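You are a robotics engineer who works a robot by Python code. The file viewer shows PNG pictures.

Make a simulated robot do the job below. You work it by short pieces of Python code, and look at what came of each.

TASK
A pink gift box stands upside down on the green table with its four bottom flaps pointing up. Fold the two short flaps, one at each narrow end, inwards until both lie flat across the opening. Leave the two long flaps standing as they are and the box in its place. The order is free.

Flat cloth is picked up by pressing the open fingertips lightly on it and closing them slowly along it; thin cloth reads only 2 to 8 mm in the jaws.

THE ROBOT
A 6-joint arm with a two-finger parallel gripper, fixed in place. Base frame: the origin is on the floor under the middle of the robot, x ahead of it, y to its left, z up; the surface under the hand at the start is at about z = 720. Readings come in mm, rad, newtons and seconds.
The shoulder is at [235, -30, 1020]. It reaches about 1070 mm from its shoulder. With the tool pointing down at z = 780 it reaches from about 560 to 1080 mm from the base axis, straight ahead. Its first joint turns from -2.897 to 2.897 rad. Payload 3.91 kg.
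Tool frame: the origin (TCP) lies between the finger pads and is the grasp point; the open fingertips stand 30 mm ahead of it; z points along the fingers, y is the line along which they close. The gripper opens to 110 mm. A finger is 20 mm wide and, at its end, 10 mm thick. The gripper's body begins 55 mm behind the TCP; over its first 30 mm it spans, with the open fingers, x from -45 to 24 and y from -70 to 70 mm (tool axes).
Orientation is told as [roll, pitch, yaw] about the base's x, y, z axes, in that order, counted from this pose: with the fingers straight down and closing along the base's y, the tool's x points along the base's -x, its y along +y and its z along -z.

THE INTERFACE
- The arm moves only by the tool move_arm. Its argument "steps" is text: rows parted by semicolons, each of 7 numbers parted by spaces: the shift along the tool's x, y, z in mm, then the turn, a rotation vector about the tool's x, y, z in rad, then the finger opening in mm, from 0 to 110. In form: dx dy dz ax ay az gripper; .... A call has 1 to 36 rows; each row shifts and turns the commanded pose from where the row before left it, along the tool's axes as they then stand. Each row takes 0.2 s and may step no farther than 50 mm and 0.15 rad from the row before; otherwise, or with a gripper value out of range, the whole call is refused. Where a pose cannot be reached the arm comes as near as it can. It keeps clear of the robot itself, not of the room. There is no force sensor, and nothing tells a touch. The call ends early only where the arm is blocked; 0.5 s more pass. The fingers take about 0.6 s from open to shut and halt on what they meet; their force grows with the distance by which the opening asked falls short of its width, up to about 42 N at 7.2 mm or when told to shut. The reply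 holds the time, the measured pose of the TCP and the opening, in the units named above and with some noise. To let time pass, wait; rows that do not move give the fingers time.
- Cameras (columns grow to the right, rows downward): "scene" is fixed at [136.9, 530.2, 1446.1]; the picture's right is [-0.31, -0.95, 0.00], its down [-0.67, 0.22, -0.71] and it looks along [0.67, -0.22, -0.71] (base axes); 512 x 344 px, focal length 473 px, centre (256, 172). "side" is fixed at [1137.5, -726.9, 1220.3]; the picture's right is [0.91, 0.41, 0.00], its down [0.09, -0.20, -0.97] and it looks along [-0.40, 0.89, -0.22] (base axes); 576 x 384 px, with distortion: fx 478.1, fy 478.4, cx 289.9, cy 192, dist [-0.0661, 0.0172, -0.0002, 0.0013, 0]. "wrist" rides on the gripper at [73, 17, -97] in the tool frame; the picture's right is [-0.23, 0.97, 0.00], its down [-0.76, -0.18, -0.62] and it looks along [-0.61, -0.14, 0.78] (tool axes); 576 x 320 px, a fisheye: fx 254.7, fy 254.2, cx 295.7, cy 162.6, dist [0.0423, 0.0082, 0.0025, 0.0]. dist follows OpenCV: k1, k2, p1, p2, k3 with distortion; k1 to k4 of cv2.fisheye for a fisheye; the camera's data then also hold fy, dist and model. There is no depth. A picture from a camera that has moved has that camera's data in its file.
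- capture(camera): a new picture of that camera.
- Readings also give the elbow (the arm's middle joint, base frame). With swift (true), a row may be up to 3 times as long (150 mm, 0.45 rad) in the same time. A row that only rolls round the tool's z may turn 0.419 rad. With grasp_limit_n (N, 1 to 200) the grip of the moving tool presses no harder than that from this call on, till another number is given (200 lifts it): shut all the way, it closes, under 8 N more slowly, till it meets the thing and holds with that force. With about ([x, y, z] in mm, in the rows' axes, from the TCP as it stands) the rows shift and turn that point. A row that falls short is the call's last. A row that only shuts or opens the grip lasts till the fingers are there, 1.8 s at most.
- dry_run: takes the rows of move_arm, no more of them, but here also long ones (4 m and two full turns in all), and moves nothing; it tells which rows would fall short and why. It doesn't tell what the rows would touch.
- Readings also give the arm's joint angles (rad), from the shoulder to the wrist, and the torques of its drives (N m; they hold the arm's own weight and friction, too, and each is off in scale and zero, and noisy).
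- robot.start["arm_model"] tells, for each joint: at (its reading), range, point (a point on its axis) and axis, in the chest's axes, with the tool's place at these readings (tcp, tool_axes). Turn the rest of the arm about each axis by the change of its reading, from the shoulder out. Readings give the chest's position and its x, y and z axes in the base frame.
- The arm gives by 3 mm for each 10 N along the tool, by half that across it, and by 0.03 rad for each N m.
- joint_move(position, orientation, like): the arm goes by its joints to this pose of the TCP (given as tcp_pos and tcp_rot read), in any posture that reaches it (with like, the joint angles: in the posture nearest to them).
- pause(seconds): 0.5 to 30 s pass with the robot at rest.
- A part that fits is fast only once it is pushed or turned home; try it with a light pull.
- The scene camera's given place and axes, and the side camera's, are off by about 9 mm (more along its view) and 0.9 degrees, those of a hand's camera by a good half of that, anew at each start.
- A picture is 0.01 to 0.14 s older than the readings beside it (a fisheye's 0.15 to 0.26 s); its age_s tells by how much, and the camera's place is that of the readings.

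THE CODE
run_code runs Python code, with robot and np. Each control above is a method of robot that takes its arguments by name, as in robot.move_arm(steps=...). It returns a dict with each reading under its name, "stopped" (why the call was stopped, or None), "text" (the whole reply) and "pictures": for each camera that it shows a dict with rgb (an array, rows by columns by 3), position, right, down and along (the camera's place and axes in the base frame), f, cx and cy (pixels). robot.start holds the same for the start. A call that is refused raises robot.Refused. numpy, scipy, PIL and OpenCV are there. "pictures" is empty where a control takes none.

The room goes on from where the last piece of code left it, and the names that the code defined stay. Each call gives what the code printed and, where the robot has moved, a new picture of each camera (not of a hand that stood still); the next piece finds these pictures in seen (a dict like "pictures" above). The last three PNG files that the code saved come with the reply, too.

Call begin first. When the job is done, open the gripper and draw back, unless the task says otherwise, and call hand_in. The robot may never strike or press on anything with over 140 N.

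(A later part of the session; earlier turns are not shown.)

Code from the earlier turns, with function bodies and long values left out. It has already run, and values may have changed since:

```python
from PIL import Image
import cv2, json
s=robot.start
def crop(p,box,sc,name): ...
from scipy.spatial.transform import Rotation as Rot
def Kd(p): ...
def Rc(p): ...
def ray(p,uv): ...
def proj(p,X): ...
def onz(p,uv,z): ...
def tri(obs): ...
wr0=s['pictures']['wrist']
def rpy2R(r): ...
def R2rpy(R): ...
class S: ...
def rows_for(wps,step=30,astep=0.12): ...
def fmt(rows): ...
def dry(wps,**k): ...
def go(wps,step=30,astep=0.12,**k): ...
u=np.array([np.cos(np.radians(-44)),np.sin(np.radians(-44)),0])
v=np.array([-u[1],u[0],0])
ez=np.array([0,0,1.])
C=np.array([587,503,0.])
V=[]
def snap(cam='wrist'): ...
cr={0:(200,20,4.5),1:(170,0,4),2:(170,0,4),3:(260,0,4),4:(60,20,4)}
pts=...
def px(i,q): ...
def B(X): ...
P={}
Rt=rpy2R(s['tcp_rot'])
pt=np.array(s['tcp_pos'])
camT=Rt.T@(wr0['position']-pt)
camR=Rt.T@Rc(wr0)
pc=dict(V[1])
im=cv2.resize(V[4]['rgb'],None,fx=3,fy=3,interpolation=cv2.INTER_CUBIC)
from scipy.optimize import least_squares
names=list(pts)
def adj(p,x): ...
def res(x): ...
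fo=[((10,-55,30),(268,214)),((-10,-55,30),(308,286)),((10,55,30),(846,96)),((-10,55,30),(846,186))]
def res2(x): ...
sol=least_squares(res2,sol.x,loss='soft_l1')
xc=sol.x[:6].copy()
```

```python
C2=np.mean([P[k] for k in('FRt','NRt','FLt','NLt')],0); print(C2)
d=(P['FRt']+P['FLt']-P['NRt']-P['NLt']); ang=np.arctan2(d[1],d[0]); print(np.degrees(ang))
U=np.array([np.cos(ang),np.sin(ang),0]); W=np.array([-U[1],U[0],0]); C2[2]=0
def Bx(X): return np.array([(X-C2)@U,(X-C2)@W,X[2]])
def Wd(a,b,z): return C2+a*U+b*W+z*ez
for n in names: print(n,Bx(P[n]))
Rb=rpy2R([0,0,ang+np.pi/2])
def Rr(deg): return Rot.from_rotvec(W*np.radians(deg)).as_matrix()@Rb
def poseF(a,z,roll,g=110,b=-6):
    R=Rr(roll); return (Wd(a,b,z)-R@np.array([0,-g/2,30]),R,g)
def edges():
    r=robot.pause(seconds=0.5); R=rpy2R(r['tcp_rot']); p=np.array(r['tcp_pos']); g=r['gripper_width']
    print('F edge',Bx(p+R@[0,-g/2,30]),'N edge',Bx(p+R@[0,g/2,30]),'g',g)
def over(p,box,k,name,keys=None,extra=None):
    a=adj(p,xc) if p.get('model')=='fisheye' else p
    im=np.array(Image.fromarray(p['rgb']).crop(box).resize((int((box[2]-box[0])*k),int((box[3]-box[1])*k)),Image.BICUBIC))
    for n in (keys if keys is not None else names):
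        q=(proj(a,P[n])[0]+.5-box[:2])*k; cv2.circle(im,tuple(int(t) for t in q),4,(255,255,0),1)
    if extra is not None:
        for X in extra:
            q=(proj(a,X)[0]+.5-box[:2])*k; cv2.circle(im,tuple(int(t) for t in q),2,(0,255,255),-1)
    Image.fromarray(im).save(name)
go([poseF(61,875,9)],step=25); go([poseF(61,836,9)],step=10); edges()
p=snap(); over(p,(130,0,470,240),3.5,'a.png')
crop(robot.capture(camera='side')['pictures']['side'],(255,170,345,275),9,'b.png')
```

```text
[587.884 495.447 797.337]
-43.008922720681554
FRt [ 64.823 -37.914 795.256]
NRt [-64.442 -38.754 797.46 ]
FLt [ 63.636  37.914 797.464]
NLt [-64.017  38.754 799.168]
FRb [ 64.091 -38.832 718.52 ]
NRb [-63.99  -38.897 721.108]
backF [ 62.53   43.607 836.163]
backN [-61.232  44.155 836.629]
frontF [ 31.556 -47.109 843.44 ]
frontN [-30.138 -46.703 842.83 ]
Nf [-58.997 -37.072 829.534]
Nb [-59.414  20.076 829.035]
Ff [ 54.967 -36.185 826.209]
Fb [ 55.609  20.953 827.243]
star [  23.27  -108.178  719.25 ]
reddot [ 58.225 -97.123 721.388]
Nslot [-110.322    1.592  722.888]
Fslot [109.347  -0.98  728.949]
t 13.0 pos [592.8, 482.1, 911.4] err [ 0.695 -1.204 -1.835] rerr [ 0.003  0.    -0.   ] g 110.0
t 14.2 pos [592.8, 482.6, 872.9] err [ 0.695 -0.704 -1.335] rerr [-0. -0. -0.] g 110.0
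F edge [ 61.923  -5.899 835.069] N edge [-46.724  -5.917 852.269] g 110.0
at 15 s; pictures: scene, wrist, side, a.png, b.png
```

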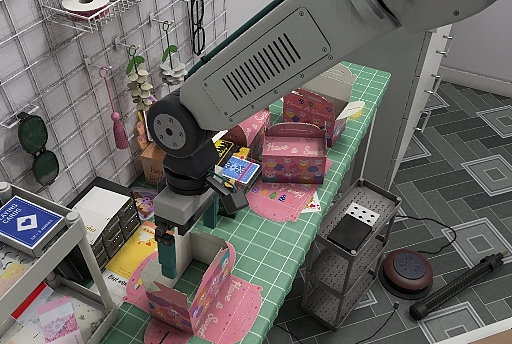

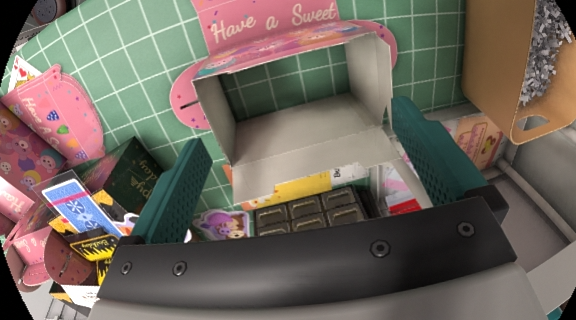

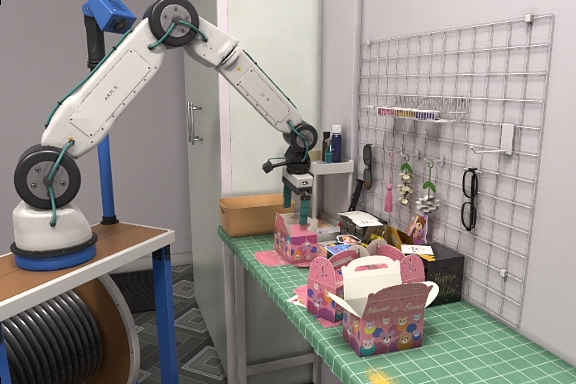

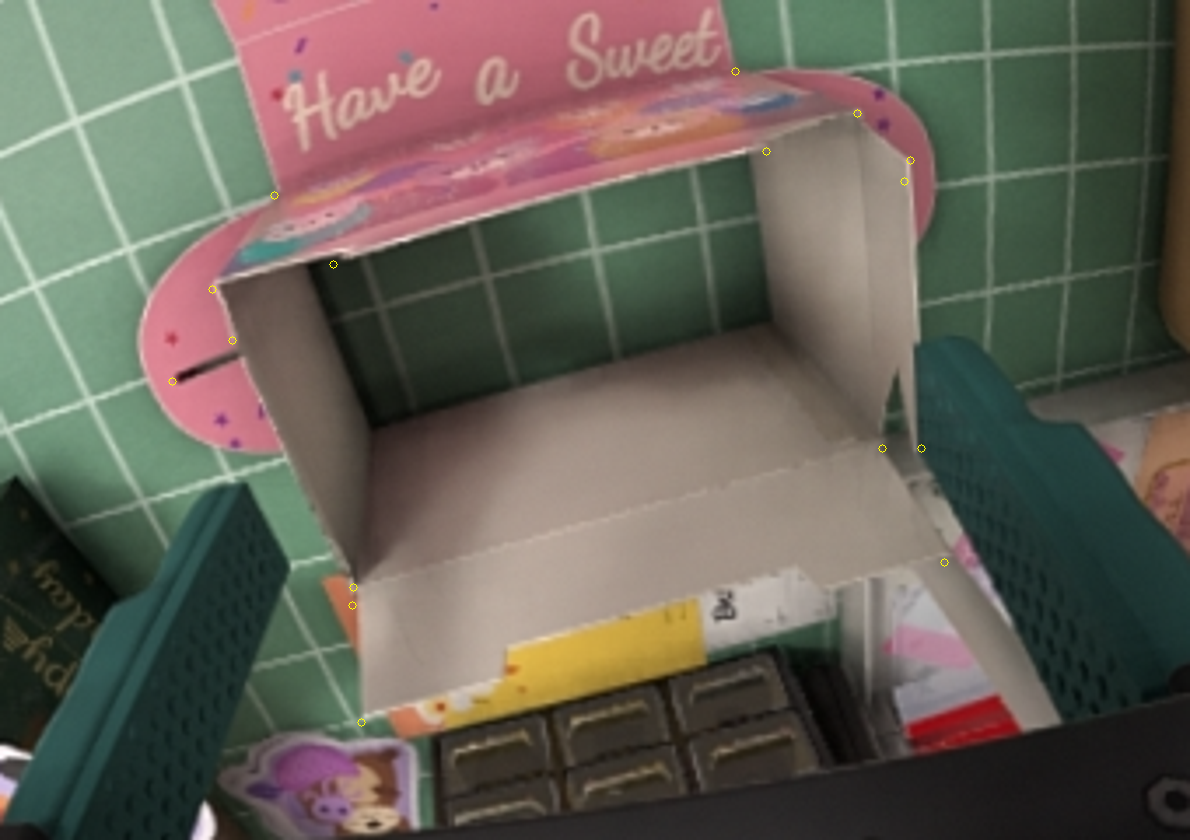

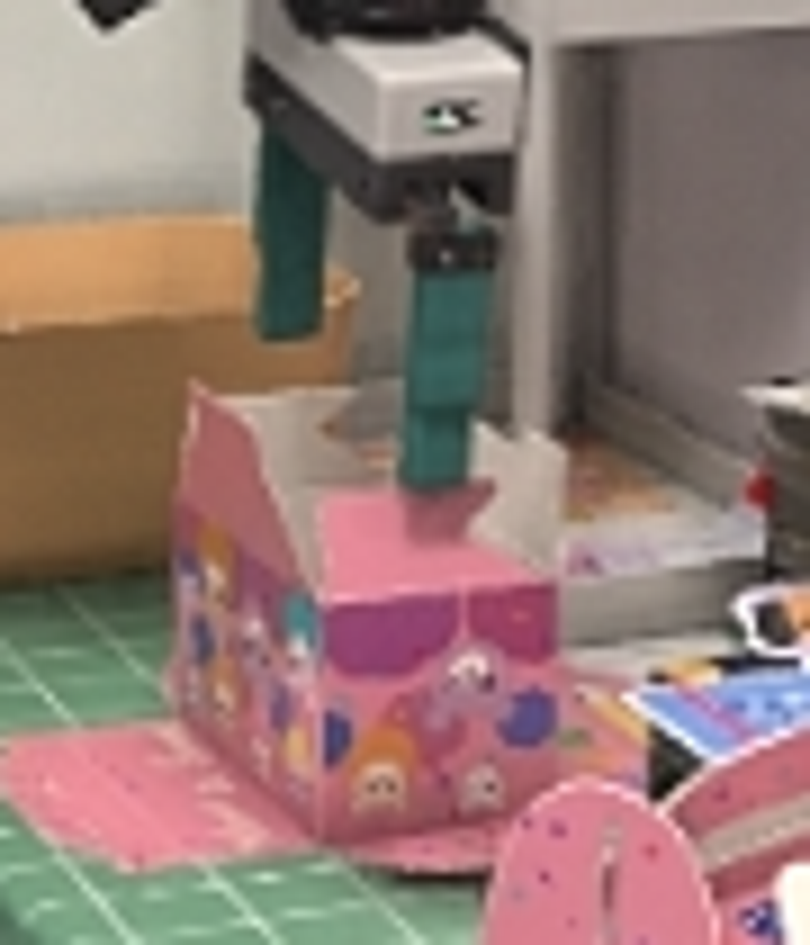

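```python
go([poseF(59,824,9)],step=4); go([poseF(52.5,820.5,9),poseF(47,816,9)],step=1.5); edges()
p=snap(); over(p,(130,0,470,240),3.5,'a.png')
crop(robot.capture(camera='side')['pictures']['side'],(255,170,345,275),9,'b.png')
```

```text
t 16.3 pos [590.4, 485.1, 861.2] err [-0.243  0.432 -1.035] rerr [ 0.001 -0.001 -0.   ] g 110.0
t 18.6 pos [582.5, 494.6, 854.6] err [0.632 1.747 0.365] rerr [ 0.001 -0.001 -0.   ] g 110.0
F edge [ 46.274  -4.223 816.569] N edge [-62.373  -4.241 833.769] g 110.0
at 20 s; pictures: scene, wrist, side, a.png, b.png
```

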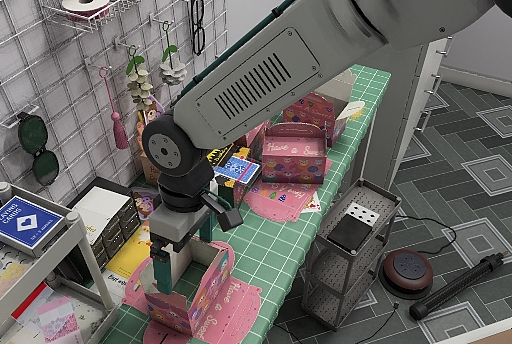

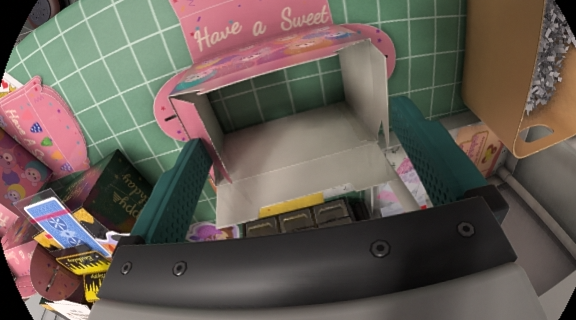

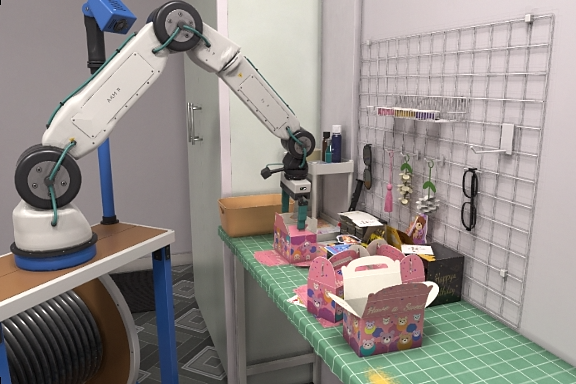

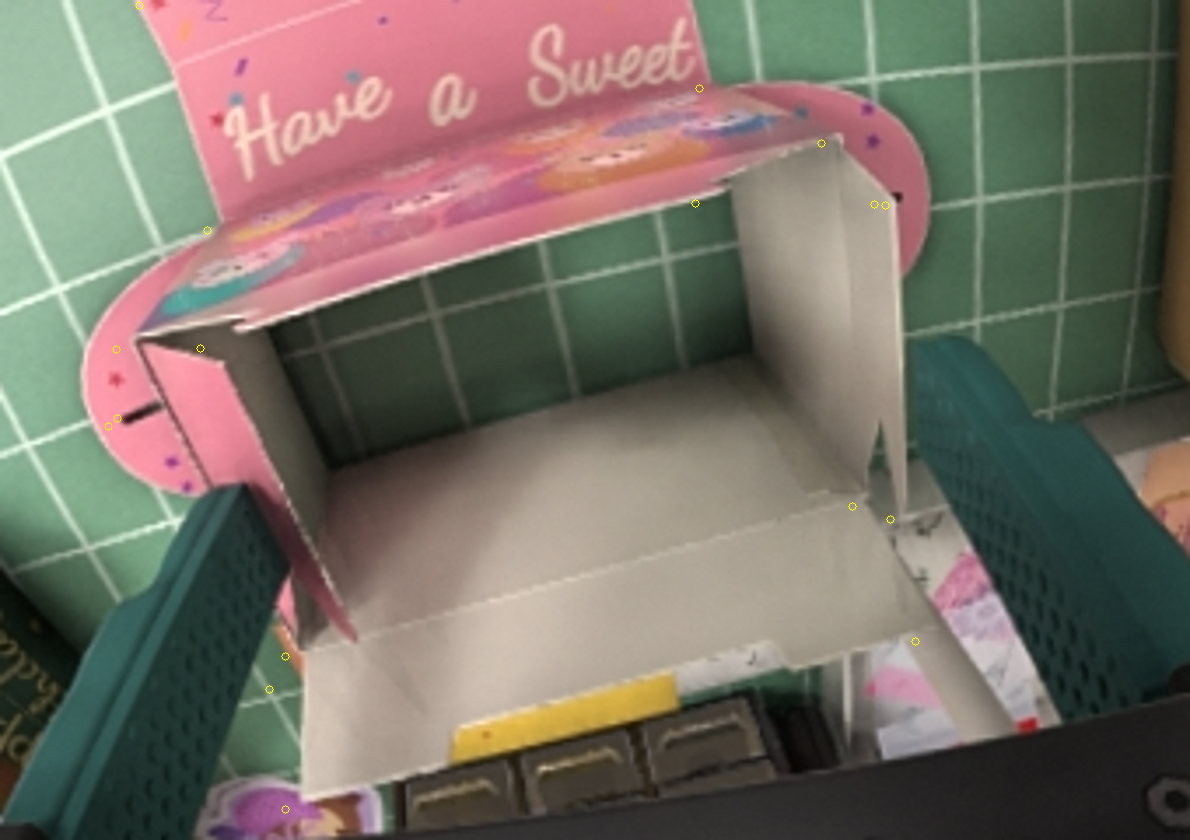

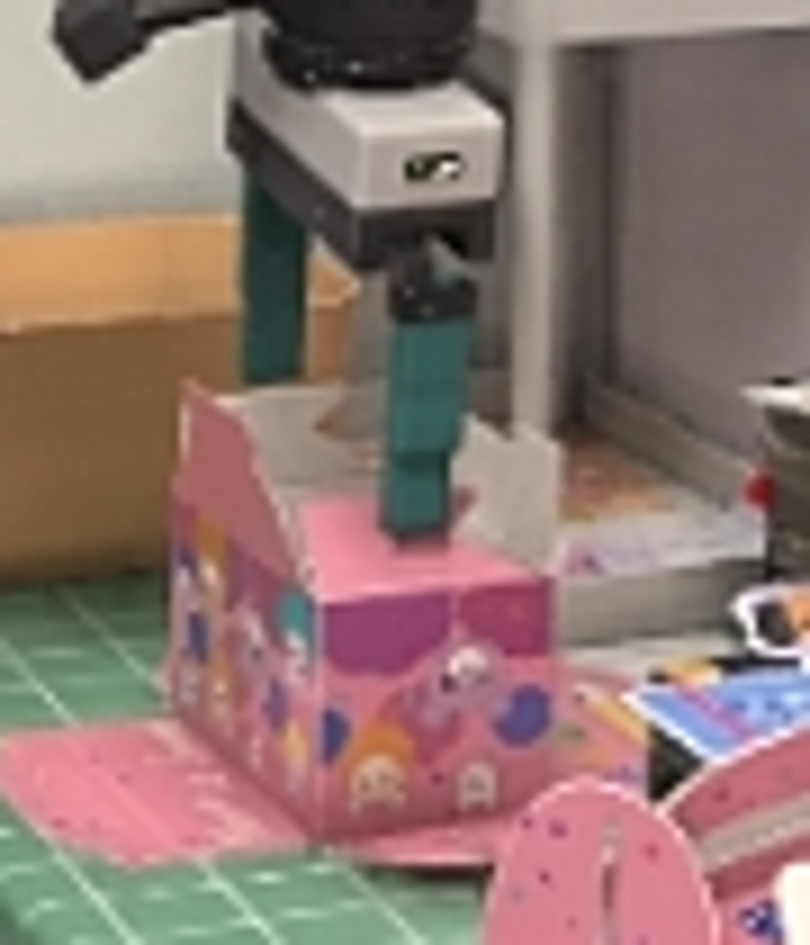

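```python
PB={n:Bx(P[n]) for n in names}
HF=np.array([64.2,796.4]); HN=np.array([-64.2,798.3])
def model(n,x):
    q=PB[n].copy()
    if n in('Ff','Fb'):
        r=np.hypot(q[0]-HF[0],q[2]-HF[1]); t=np.radians(x[3]); q[0]=HF[0]-r*np.sin(t); q[2]=HF[1]+r*np.cos(t)
    if n in('Nf','Nb'):
        r=np.hypot(q[0]-HN[0],q[2]-HN[1]); t=np.radians(x[4]); q[0]=HN[0]+r*np.sin(t); q[2]=HN[1]+r*np.cos(t)
    t=np.radians(x[2]); a=q[0]*np.cos(t)-q[1]*np.sin(t)+x[0]; b=q[0]*np.sin(t)+q[1]*np.cos(t)+x[1]
    return Wd(a,b,q[2])
def fit(views,x0=(0,0,0,40,10)):
    def f(x):
        out=[]
        for p,(x0_,y0_,k),o in views:
            a=adj(p,xc)
            for n,q in o.items(): out+=list(proj(a,model(n,x))[0]-np.array([x0_+q[0]/k-.5,y0_+q[1]/k-.5]))
        return np.array(out)
    so=least_squares(f,np.array(x0,float),loss='soft_l1'); print('da db dth F N',so.x,'rms',np.std(so.fun)); return so.x
x=fit([(p,(130,0,3.5),dict(FRt=(138,339),NRt=(840,134),NLt=(868,497),FLt=(302,650),FRb=(222,220),NRb=(711,84),backF=(302,800),Fslot=(124,421),Ff=(221,363),Fb=(356,641),Nf=(895,200),Nb=(905,517)))])
for n in('Ff','Fb','Nf','Nb'): print(n,Bx(model(n,x)))
```

```text
da db dth F N [-4.212 -0.385 -0.077 42.304 11.091] rms 0.6913409588129524
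Ff [ 38.936 -36.628 819.48 ]
Fb [ 38.467  20.51  820.08 ]
Nf [-62.37  -37.378 829.373]
Nb [-62.401  19.77  828.825]
at 20 s; pictures: none, as the robot has not moved
```

```python
go([poseF(45.5,812.5,10.5),poseF(41.5,808,11.5)],step=1.5,astep=0.01); edges()
p=snap(); over(p,(130,0,470,240),3.5,'a.png',keys=[],extra=[model(n,x) for n in names])
```

```text
t 21.3 pos [577.6, 494.9, 849.6] err [-1.5   -0.535  1.237] rerr [-0.006 -0.006 -0.   ] g 110.0
F edge [ 41.118  -7.422 809.756] N edge [-66.861  -7.406 830.747] g 110.0
at 22 s; pictures: scene, wrist, side, a.png
```

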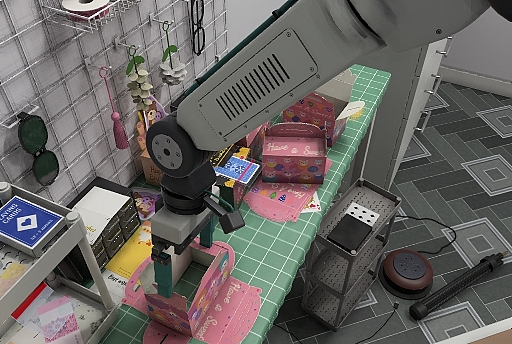

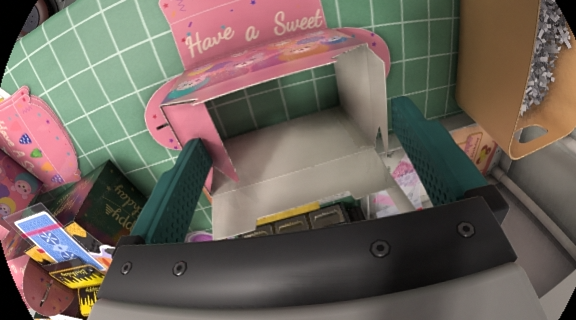

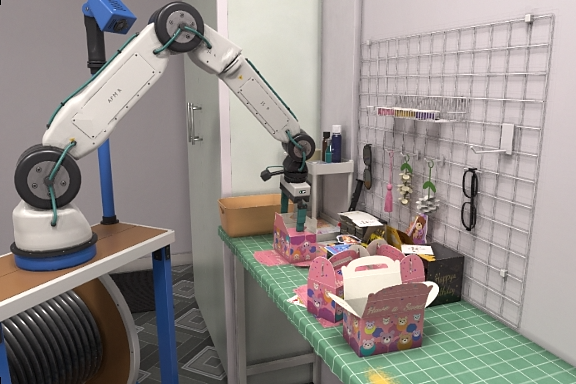

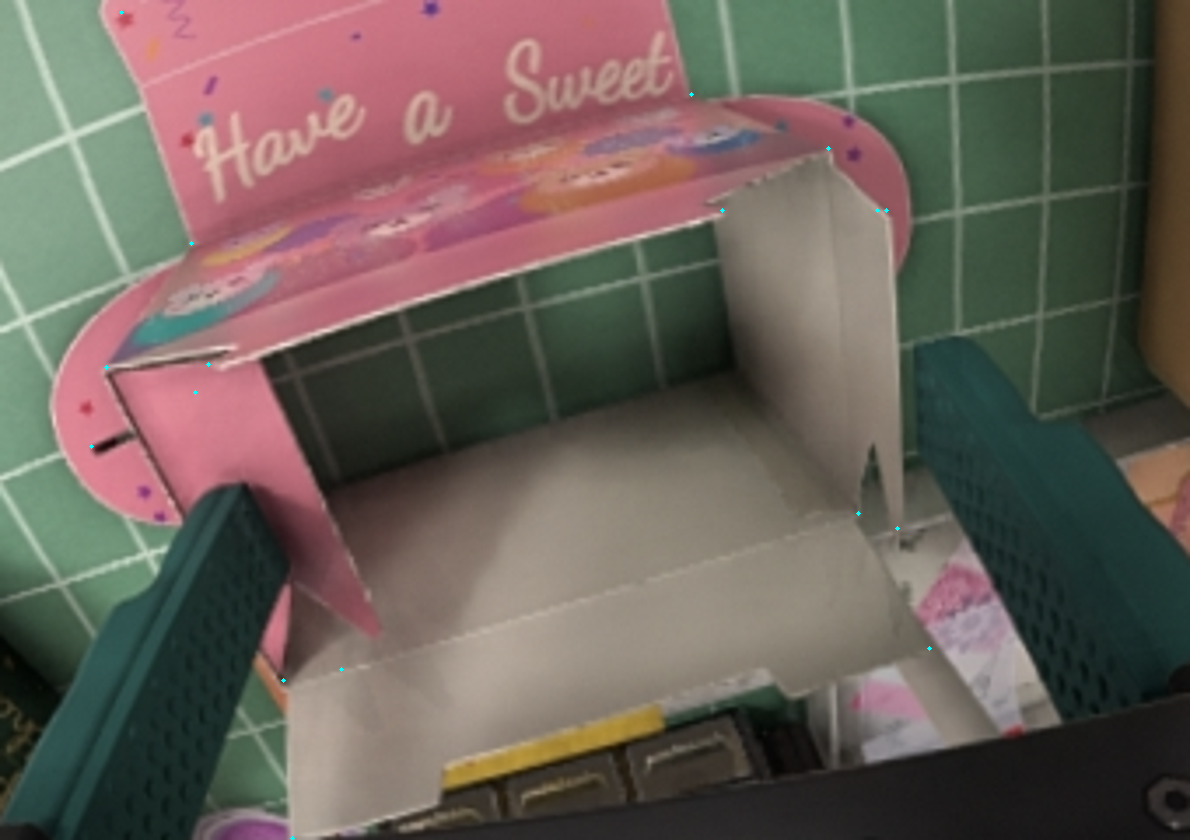

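```python
def poseFN(F,N,b=-6):
    d=np.array(F,float)-np.array(N,float); g=float(min(110,np.hypot(*d))); roll=np.degrees(np.arctan2(-d[1],d[0]))
    return poseF(F[0],F[1],roll,g,b)
go([poseF(41.5,808,8)],step=2,astep=0.015)
for F,N in [((41.5,808),(-62.2,823)),((41.5,808),(-57.5,821)),((41.5,807.5),(-54,817.5)),((41,807),(-50.3,813))]:
    w=poseFN(F,N); go([w,w,w],step=3,astep=0.03)
edges()
p=snap(); over(p,(110,0,470,240),3.3,'a.png',keys=[],extra=[model(n,x) for n in names])
```

```text
t 23.7 pos [577.2, 497.3, 844.0] err [-0.164  0.245 -1.363] rerr [-0.003  0.002  0.001] g 110.0
t 24.6 pos [577.1, 495.4, 844.9] err [-2.263  0.21  -0.291] rerr [ 0.002 -0.003  0.001] g 105.0
t 25.6 pos [581.3, 493.9, 844.3] err [0.503 0.048 0.055] rerr [ 0.001 -0.     0.001] g 100.2
t 26.3 pos [582.5, 492.7, 842.6] err [ 0.995 -0.492  0.263] rerr [ 0.001 -0.003  0.002] g 95.9
t 27.5 pos [582.5, 491.9, 838.7] err [ 0.671 -0.99  -1.235] rerr [-0.    -0.     0.001] g 92.2
F edge [ 42.537  -6.229 805.769] N edge [-49.469  -6.307 811.758] g 92.2
at 29 s; pictures: scene, wrist, side, a.png
```

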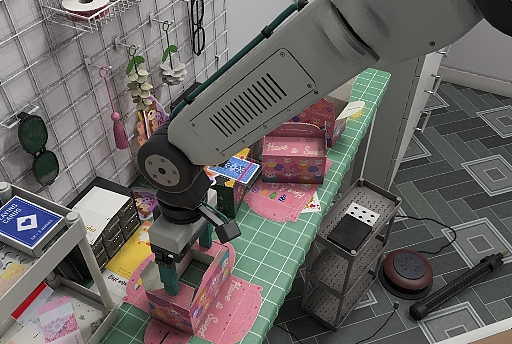

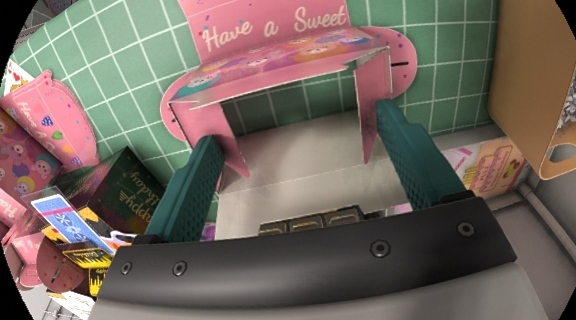

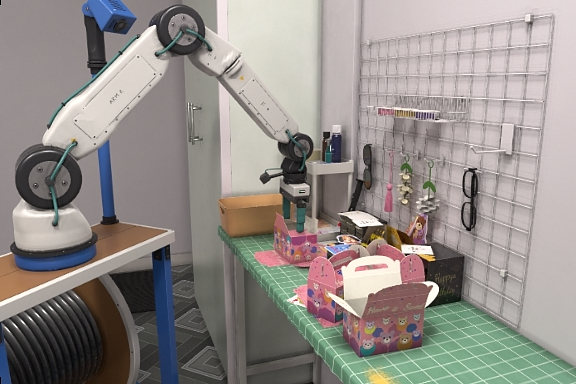

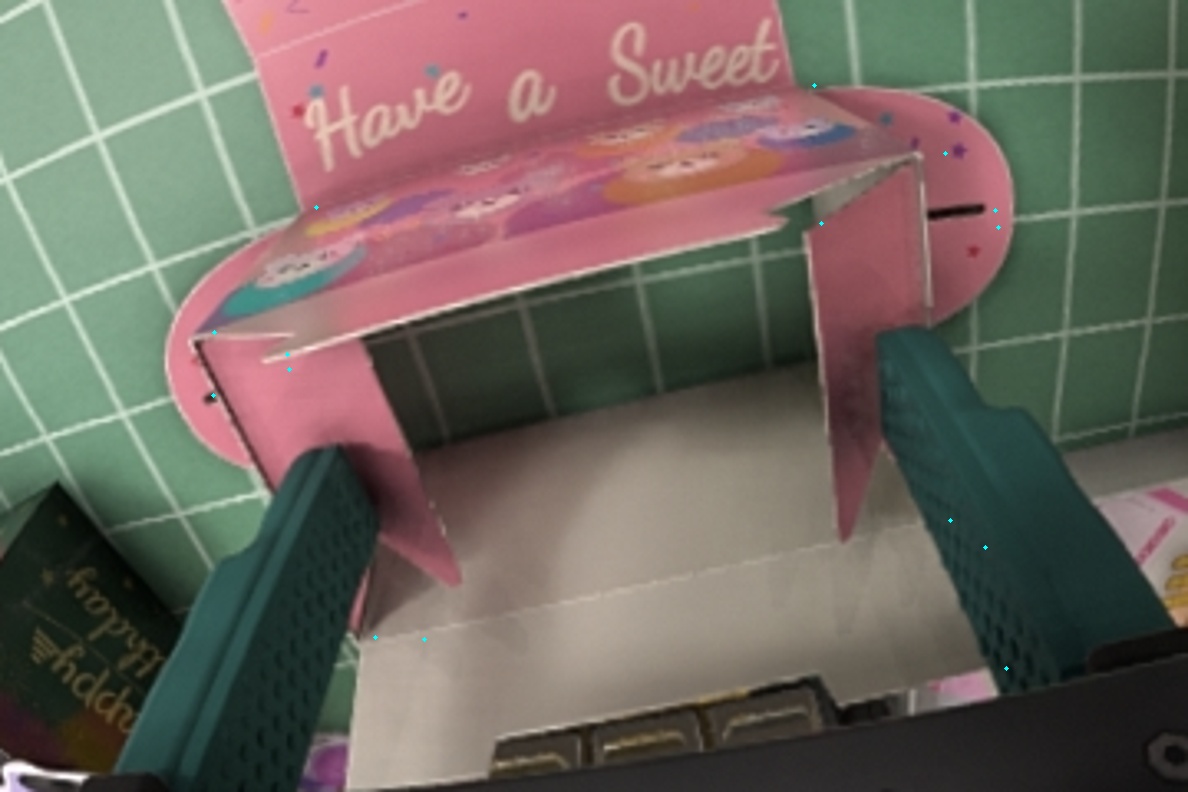

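```python
x=fit([(p,(110,0,3.3),dict(FRt=(193,340),NRt=(920,155),FLt=(362,638),FRb=(303,209),NRb=(794,86),Fslot=(205,400),Nslot=(984,209),Ff=(360,338),Fb=(460,585),Nf=(806,232),Nb=(846,541)))],x)
c=x[0]
for F,N in [((c+43,805),(c-43,808)),((c+41,801),(c-41,803)),((c+39,797),(c-39,798.5))]:
    w=poseFN(F,N); go([w,w,w],step=2,astep=0.03)
edges()
p=snap(); over(p,(110,0,470,240),3.3,'a.png',keys=[],extra=[model(n,[x[0],x[1],x[2],90,90]) for n in names])
go([(S.p+[0,0,12],)],step=3); go([(S.p+[0,0,30],)],step=10); robot.pause(seconds=1.5)
p2=snap(); over(p2,(110,0,470,240),3.3,'b.png',keys=[],extra=[model(n,[x[0],x[1],x[2],90,90]) for n in names])
```

```text
da db dth F N [-0.23  -0.097  0.387 73.186 52.308] rms 1.8535221565671816
t 29.6 pos [585.2, 490.1, 835.3] err [ 0.813 -0.403 -1.182] rerr [-0.001  0.002  0.001] g 86.0
t 30.7 pos [582.7, 489.8, 830.1] err [-1.458 -0.918 -1.891] rerr [ 0.003 -0.002  0.001] g 81.9
t 31.8 pos [583.5, 490.1, 827.7] err [-0.544 -0.723 -0.044] rerr [-0.002 -0.     0.002] g 77.9
F edge [ 38.914  -6.933 797.004] N edge [-38.974  -7.076 798.406] g 77.9
t 33.9 pos [583.2, 489.4, 838.7] err [-0.844 -1.423 -1.044] rerr [-0.002 -0.     0.002] g 77.9
t 35.0 pos [582.9, 491.4, 868.9] err [-1.144  0.577 -0.844] rerr [-0.002 -0.     0.002] g 77.9
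at 37 s; pictures: scene, wrist, side, a.png, b.png
```

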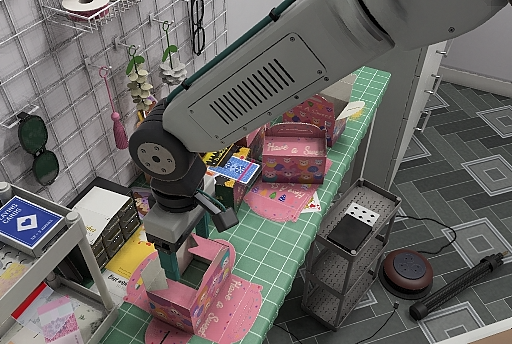

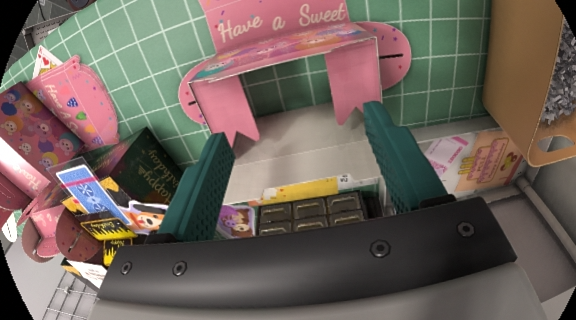

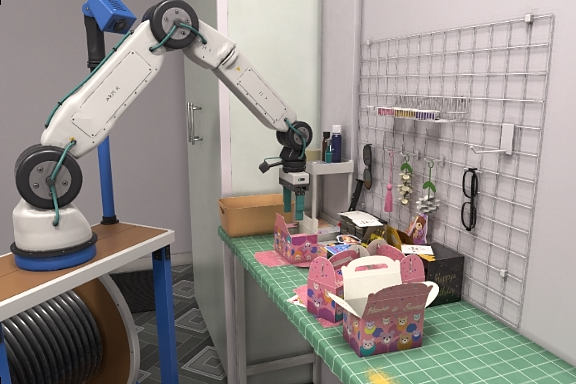

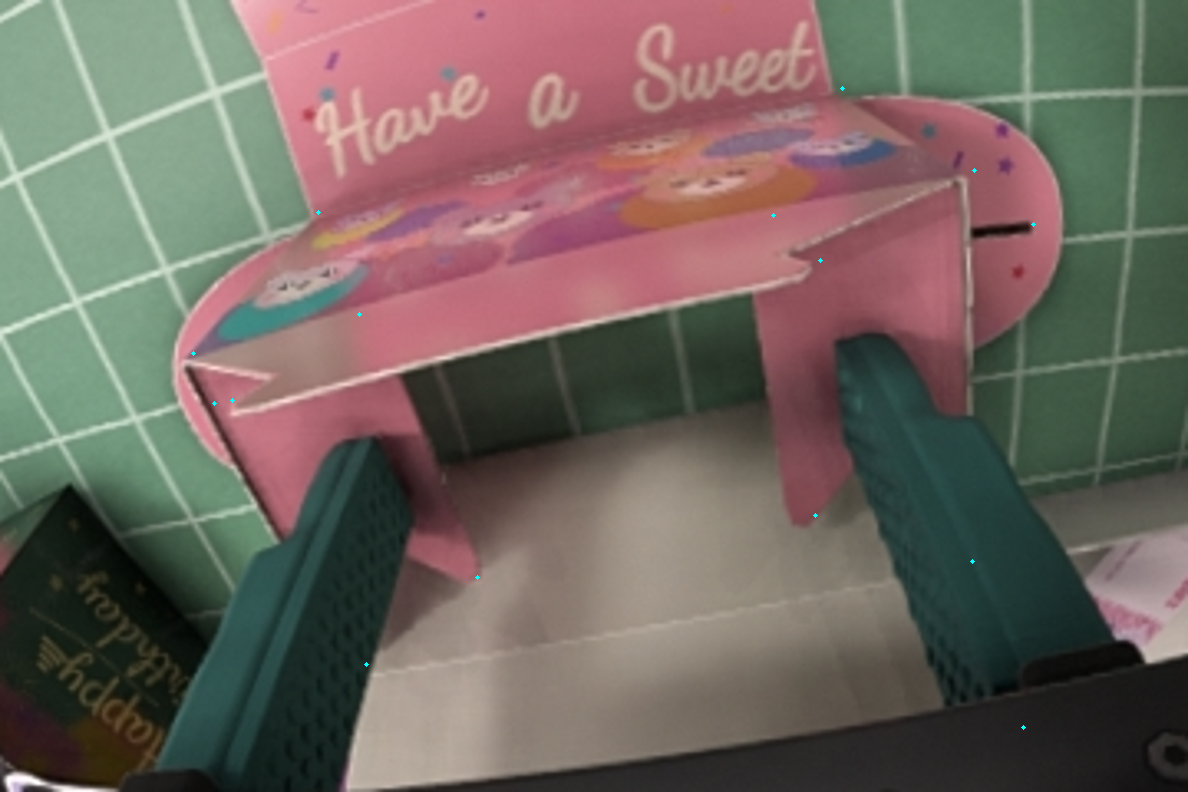

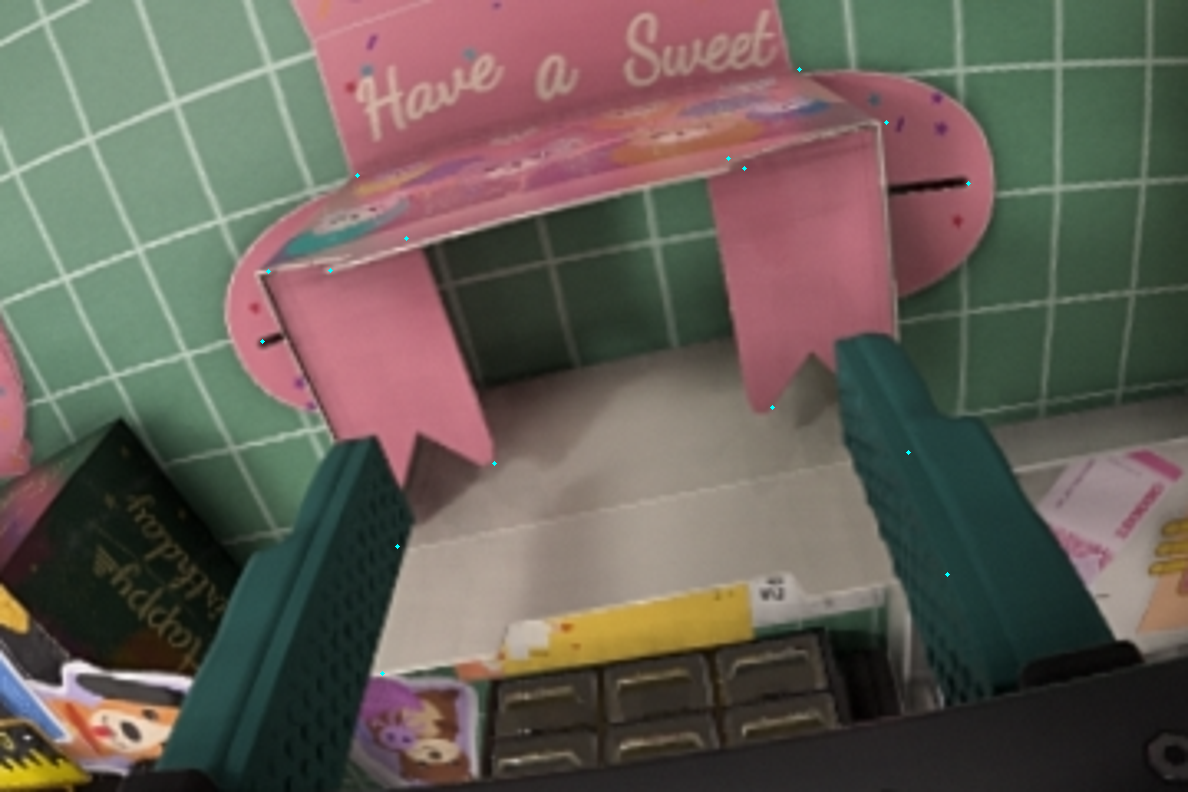

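```python
def survey():
    out=[]
    go([(np.r_[S.p[:2],893],Rb,110)],step=15)
    go([(Wd(75,-15,893),Rb,110)],step=25); out.append(snap())
    go([(Wd(0,-15,893),Rb,110)],step=25); out.append(snap())
    go([(Wd(-65,-15,893),Rb,110)],step=25); out.append(snap())
    crop(out[0],(250,20,520,200),4.5,'a.png');crop(out[1],(170,20,440,200),4.5,'b.png');crop(out[2],(90,20,360,200),4.5,'c.png')
    return out
Q=survey()
```

```text
t 37.9 pos [582.3, 491.6, 892.4] err [-1.744  0.777 -0.6  ] rerr [-0.001  0.001 -0.   ] g 109.9
t 39.1 pos [630.1, 435.3, 892.9] err [-2.396  1.98  -0.1  ] rerr [-0.001  0.002 -0.   ] g 109.9
t 40.6 pos [577.2, 484.3, 893.2] err [-0.452 -0.178  0.2  ] rerr [-0.003 -0.    -0.   ] g 109.9
t 42.0 pos [529.9, 528.8, 892.4] err [-0.221 -0.016 -0.6  ] rerr [-0.003 -0.    -0.   ] g 109.9
at 43 s; pictures: scene, wrist, side, a.png, b.png, c.png
```

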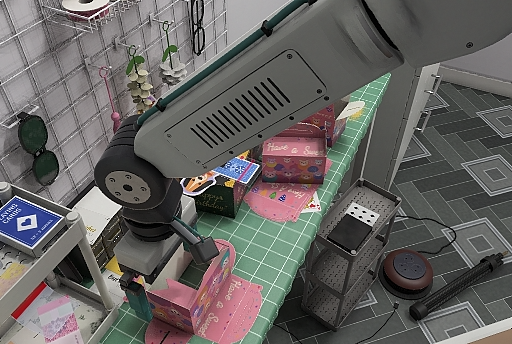

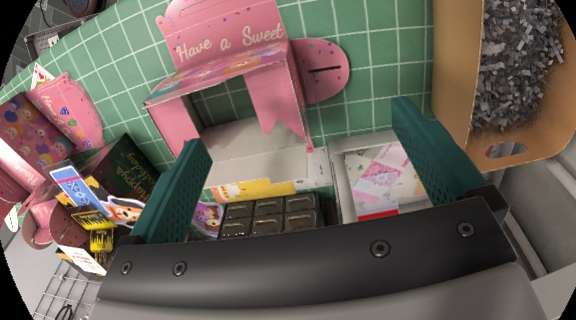

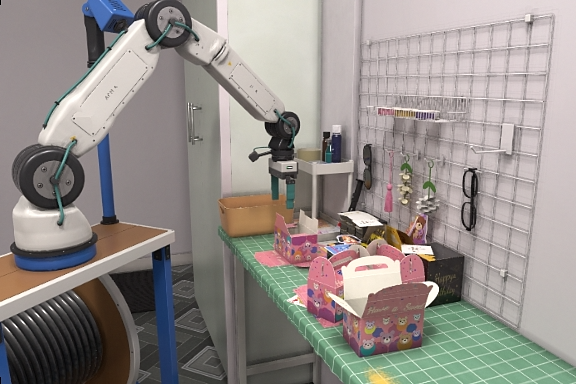

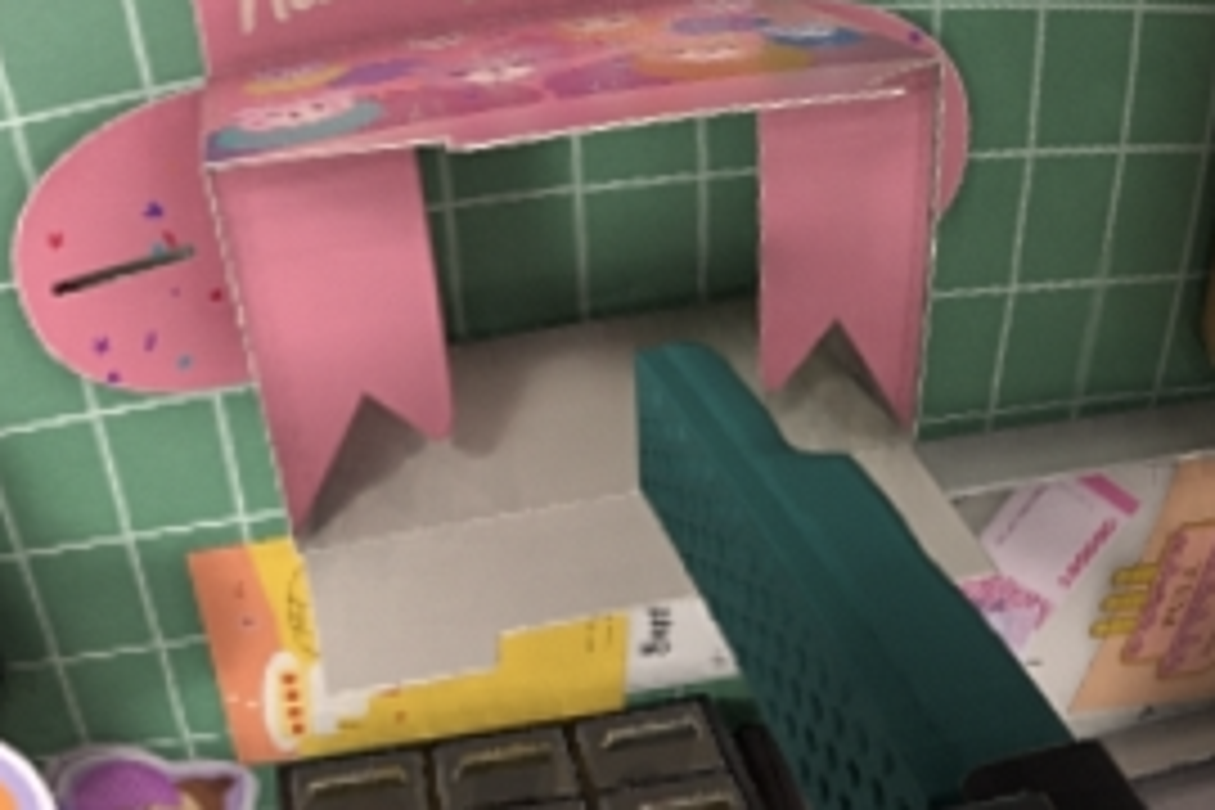

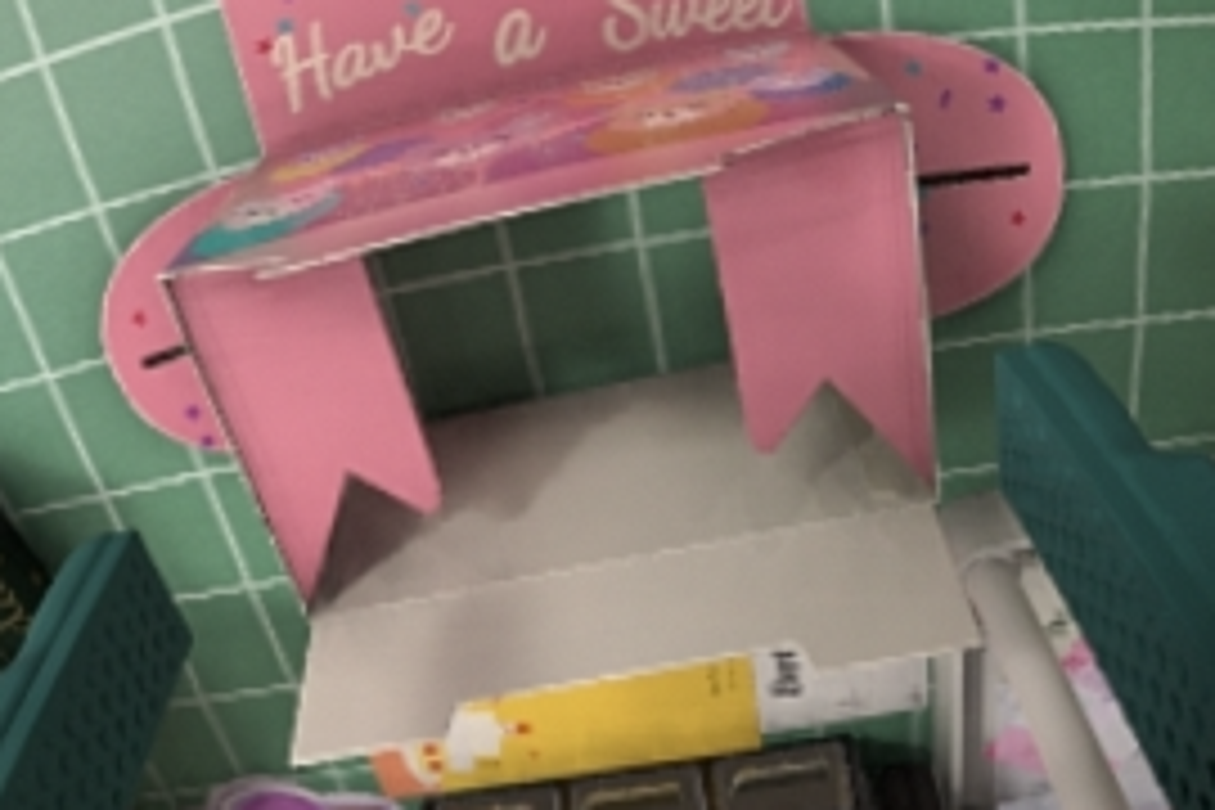

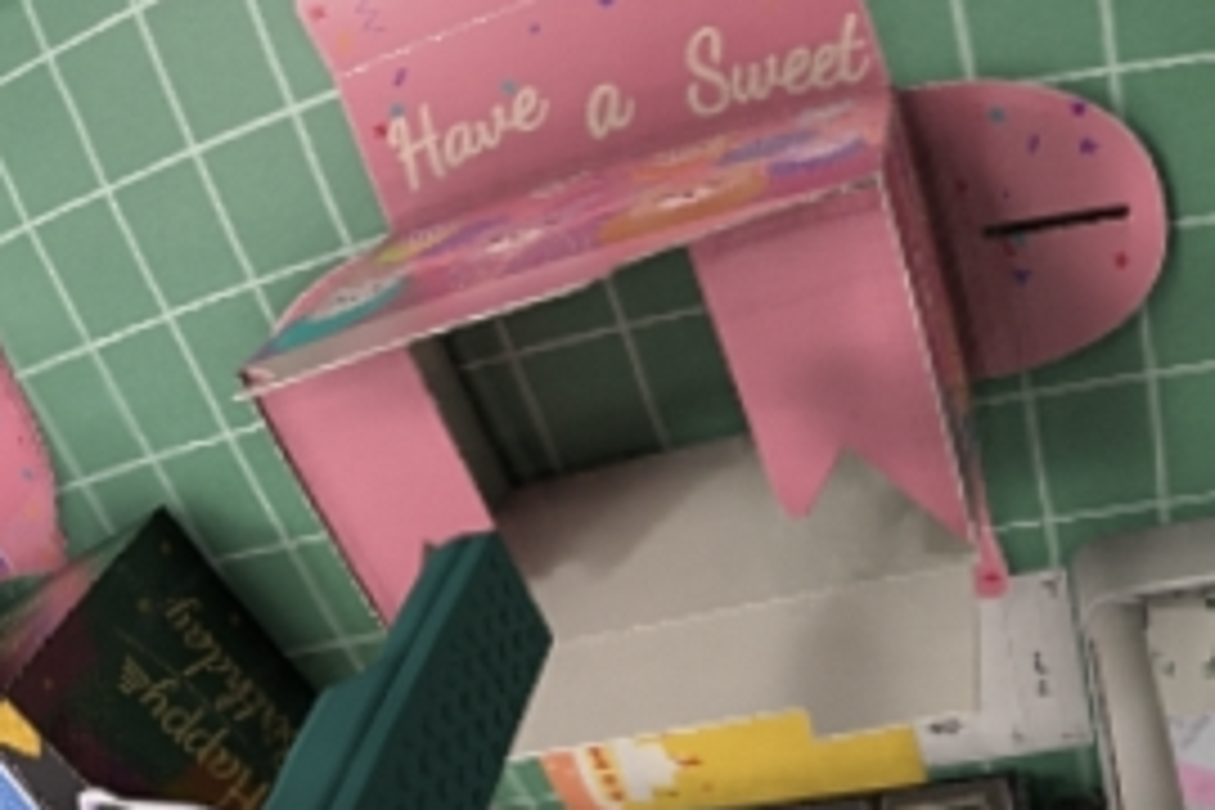

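```python
crs=[(250,20,4.5),(170,20,4.5),(90,20,4.5)]
def meas(Q,obs):
    out={}
    for n,o in obs.items():
        X,e=tri([(adj(Q[i],xc),(crs[i][0]+q[0]/crs[i][2]-.5,crs[i][1]+q[1]/crs[i][2]-.5)) for i,q in enumerate(o) if q is not None])
        out[n]=Bx(X); print(n,out[n],e)
    return out
m=meas(Q,dict(FRt=[(208,165),(164,276),(241,374)],NRt=[(941,60),(907,105),(880,176)],FLt=[(300,553),(309,620)],NLt=[(915,437),(936,500),(976,560)],
 Fn=[(365,393),(347,470),(426,541)],Nn=[(837,319),(826,376),(843,444)],Ft=[(440,439),(432,513)],Nt=[(771,393),(766,453),(799,516)]))
def linefit(Q,segs):
    # line parallel to W: solve (a,z) from image points lying on it
    def f(y):
        out=[]
        for i,qs in enumerate(segs):
            for q in qs:
                o,d=ray(adj(Q[i],xc),(crs[i][0]+q[0]/crs[i][2]-.5,crs[i][1]+q[1]/crs[i][2]-.5))
                n=np.cross(d,W); n/=np.linalg.norm(n); out.append((Wd(y[0],0,y[1])-o)@n)
        return out
    so=least_squares(f,[0,797.]); return so.x,np.std(so.fun)
print('F edge',linefit(Q,[[(417,160),(450,400)],[(365,265),(438,480)],[(411,352),(490,520)]]))
print('N edge',linefit(Q,[[(759,120),(761,360)],[(705,185),(750,425)],[(692,252),(782,490)]]))
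print('F hinge',linefit(Q,[[(210,175),(296,540)],[(168,285),(305,605)],[(260,405),(382,625)]]))
print('N hinge',linefit(Q,[[(940,100),(916,425)],[(910,140),(935,480)],[(885,200),(970,530)]]))
```

```text
FRt [ 67.219 -37.217 794.55 ] [1.001 0.456 1.066]
NRt [-63.141 -38.444 795.245] [0.597 0.752 0.521]
FLt [ 66.658  40.87  796.069] [0.228 0.228]
NLt [-63.06   38.612 797.253] [1.156 0.509 0.697]
Fn [ 48.624  11.489 791.08 ] [0.419 0.288 0.671]
Nn [-44.024   9.927 794.184] [0.33  0.602 0.411]
Ft [ 35.645  25.639 788.584] [0.464 0.464]
Nt [-31.091  24.532 792.842] [0.252 0.506 0.281]
F edge (array([ 32.665, 789.586]), np.float64(0.3883900317058586))
N edge (array([-28.609, 792.132]), np.float64(0.5994460578642796))
F hinge (array([ 67.021, 794.913]), np.float64(0.380108714068342))
N hinge (array([-63.107, 795.876]), np.float64(0.4621817734946293))
at 43 s; pictures: none, as the robot has not moved
```

```python
from scipy.ndimage import map_coordinates, gaussian_filter1d
def rect(p,z=795.5,ar=(-80,80),br=(-50,50),k=6):
    a=np.arange(ar[0],ar[1],1/k); b=np.arange(br[0],br[1],1/k); A,Bb=np.meshgrid(a,b)
    X=C2+A.reshape(-1,1)*U+Bb.reshape(-1,1)*W+z*ez
    q=proj(adj(p,xc),X).astype(np.float32)
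    return cv2.remap(p['rgb'],q[:,0].reshape(A.shape),q[:,1].reshape(A.shape),cv2.INTER_CUBIC)
def sweep(As=(-120,-80,-40,0,40,80,120,160),z=890,b=-25):
    out=[]
    go([(np.r_[S.p[:2],z],Rb,0)],step=15)
    for a in As:
        go([(Wd(a,b,z),Rb,0)],step=25); out.append(snap())
    ims=[rect(p,k=4) for p in out]
    if len(ims)%2: ims.append(ims[-1]*0)
    Image.fromarray(np.vstack([np.hstack(ims[i:i+2]) for i in range(0,len(ims),2)])).save('a.png')
    return out
Q2=sweep(As=(-100,-70,-35,0,40,80,120,160))
```

```text
t 43.6 pos [530.2, 527.9, 888.8] err [ 0.079 -0.916 -1.2  ] rerr [-0.001  0.001 -0.   ] g 30.0
t 44.6 pos [497.3, 544.2, 889.5] err [-0.406 -1.177 -0.5  ] rerr [-0.001  0.001 -0.   ] g 0.1
t 45.8 pos [520.7, 524.4, 890.1] err [ 1.056 -0.514  0.1  ] rerr [-0.001  0.002 -0.   ] g 0.1
t 47.1 pos [544.9, 499.6, 889.5] err [-0.337 -1.44  -0.5  ] rerr [-0.001  0.002 -0.   ] g 0.1
t 48.4 pos [570.7, 474.4, 890.7] err [-0.131 -2.766  0.7  ] rerr [-0.001  0.002 -0.   ] g 0.1
t 49.7 pos [599.1, 447.5, 890.1] err [-0.981 -2.381  0.1  ] rerr [-0.001  0.002 -0.   ] g 0.1
t 51.0 pos [630.3, 421.7, 888.4] err [ 0.969 -0.897 -1.6  ] rerr [-0.001  0.002 -0.   ] g 0.1
t 52.4 pos [657.6, 392.5, 888.6] err [-0.981 -2.812 -1.4  ] rerr [-0.001  0.002 -0.   ] g 0.1
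t 53.6 pos [686.0, 367.6, 888.1] err [-1.831 -0.428 -1.9  ] rerr [-0.001  0.002 -0.   ] g 0.1
at 54 s; pictures: scene, wrist, side, a.png
```

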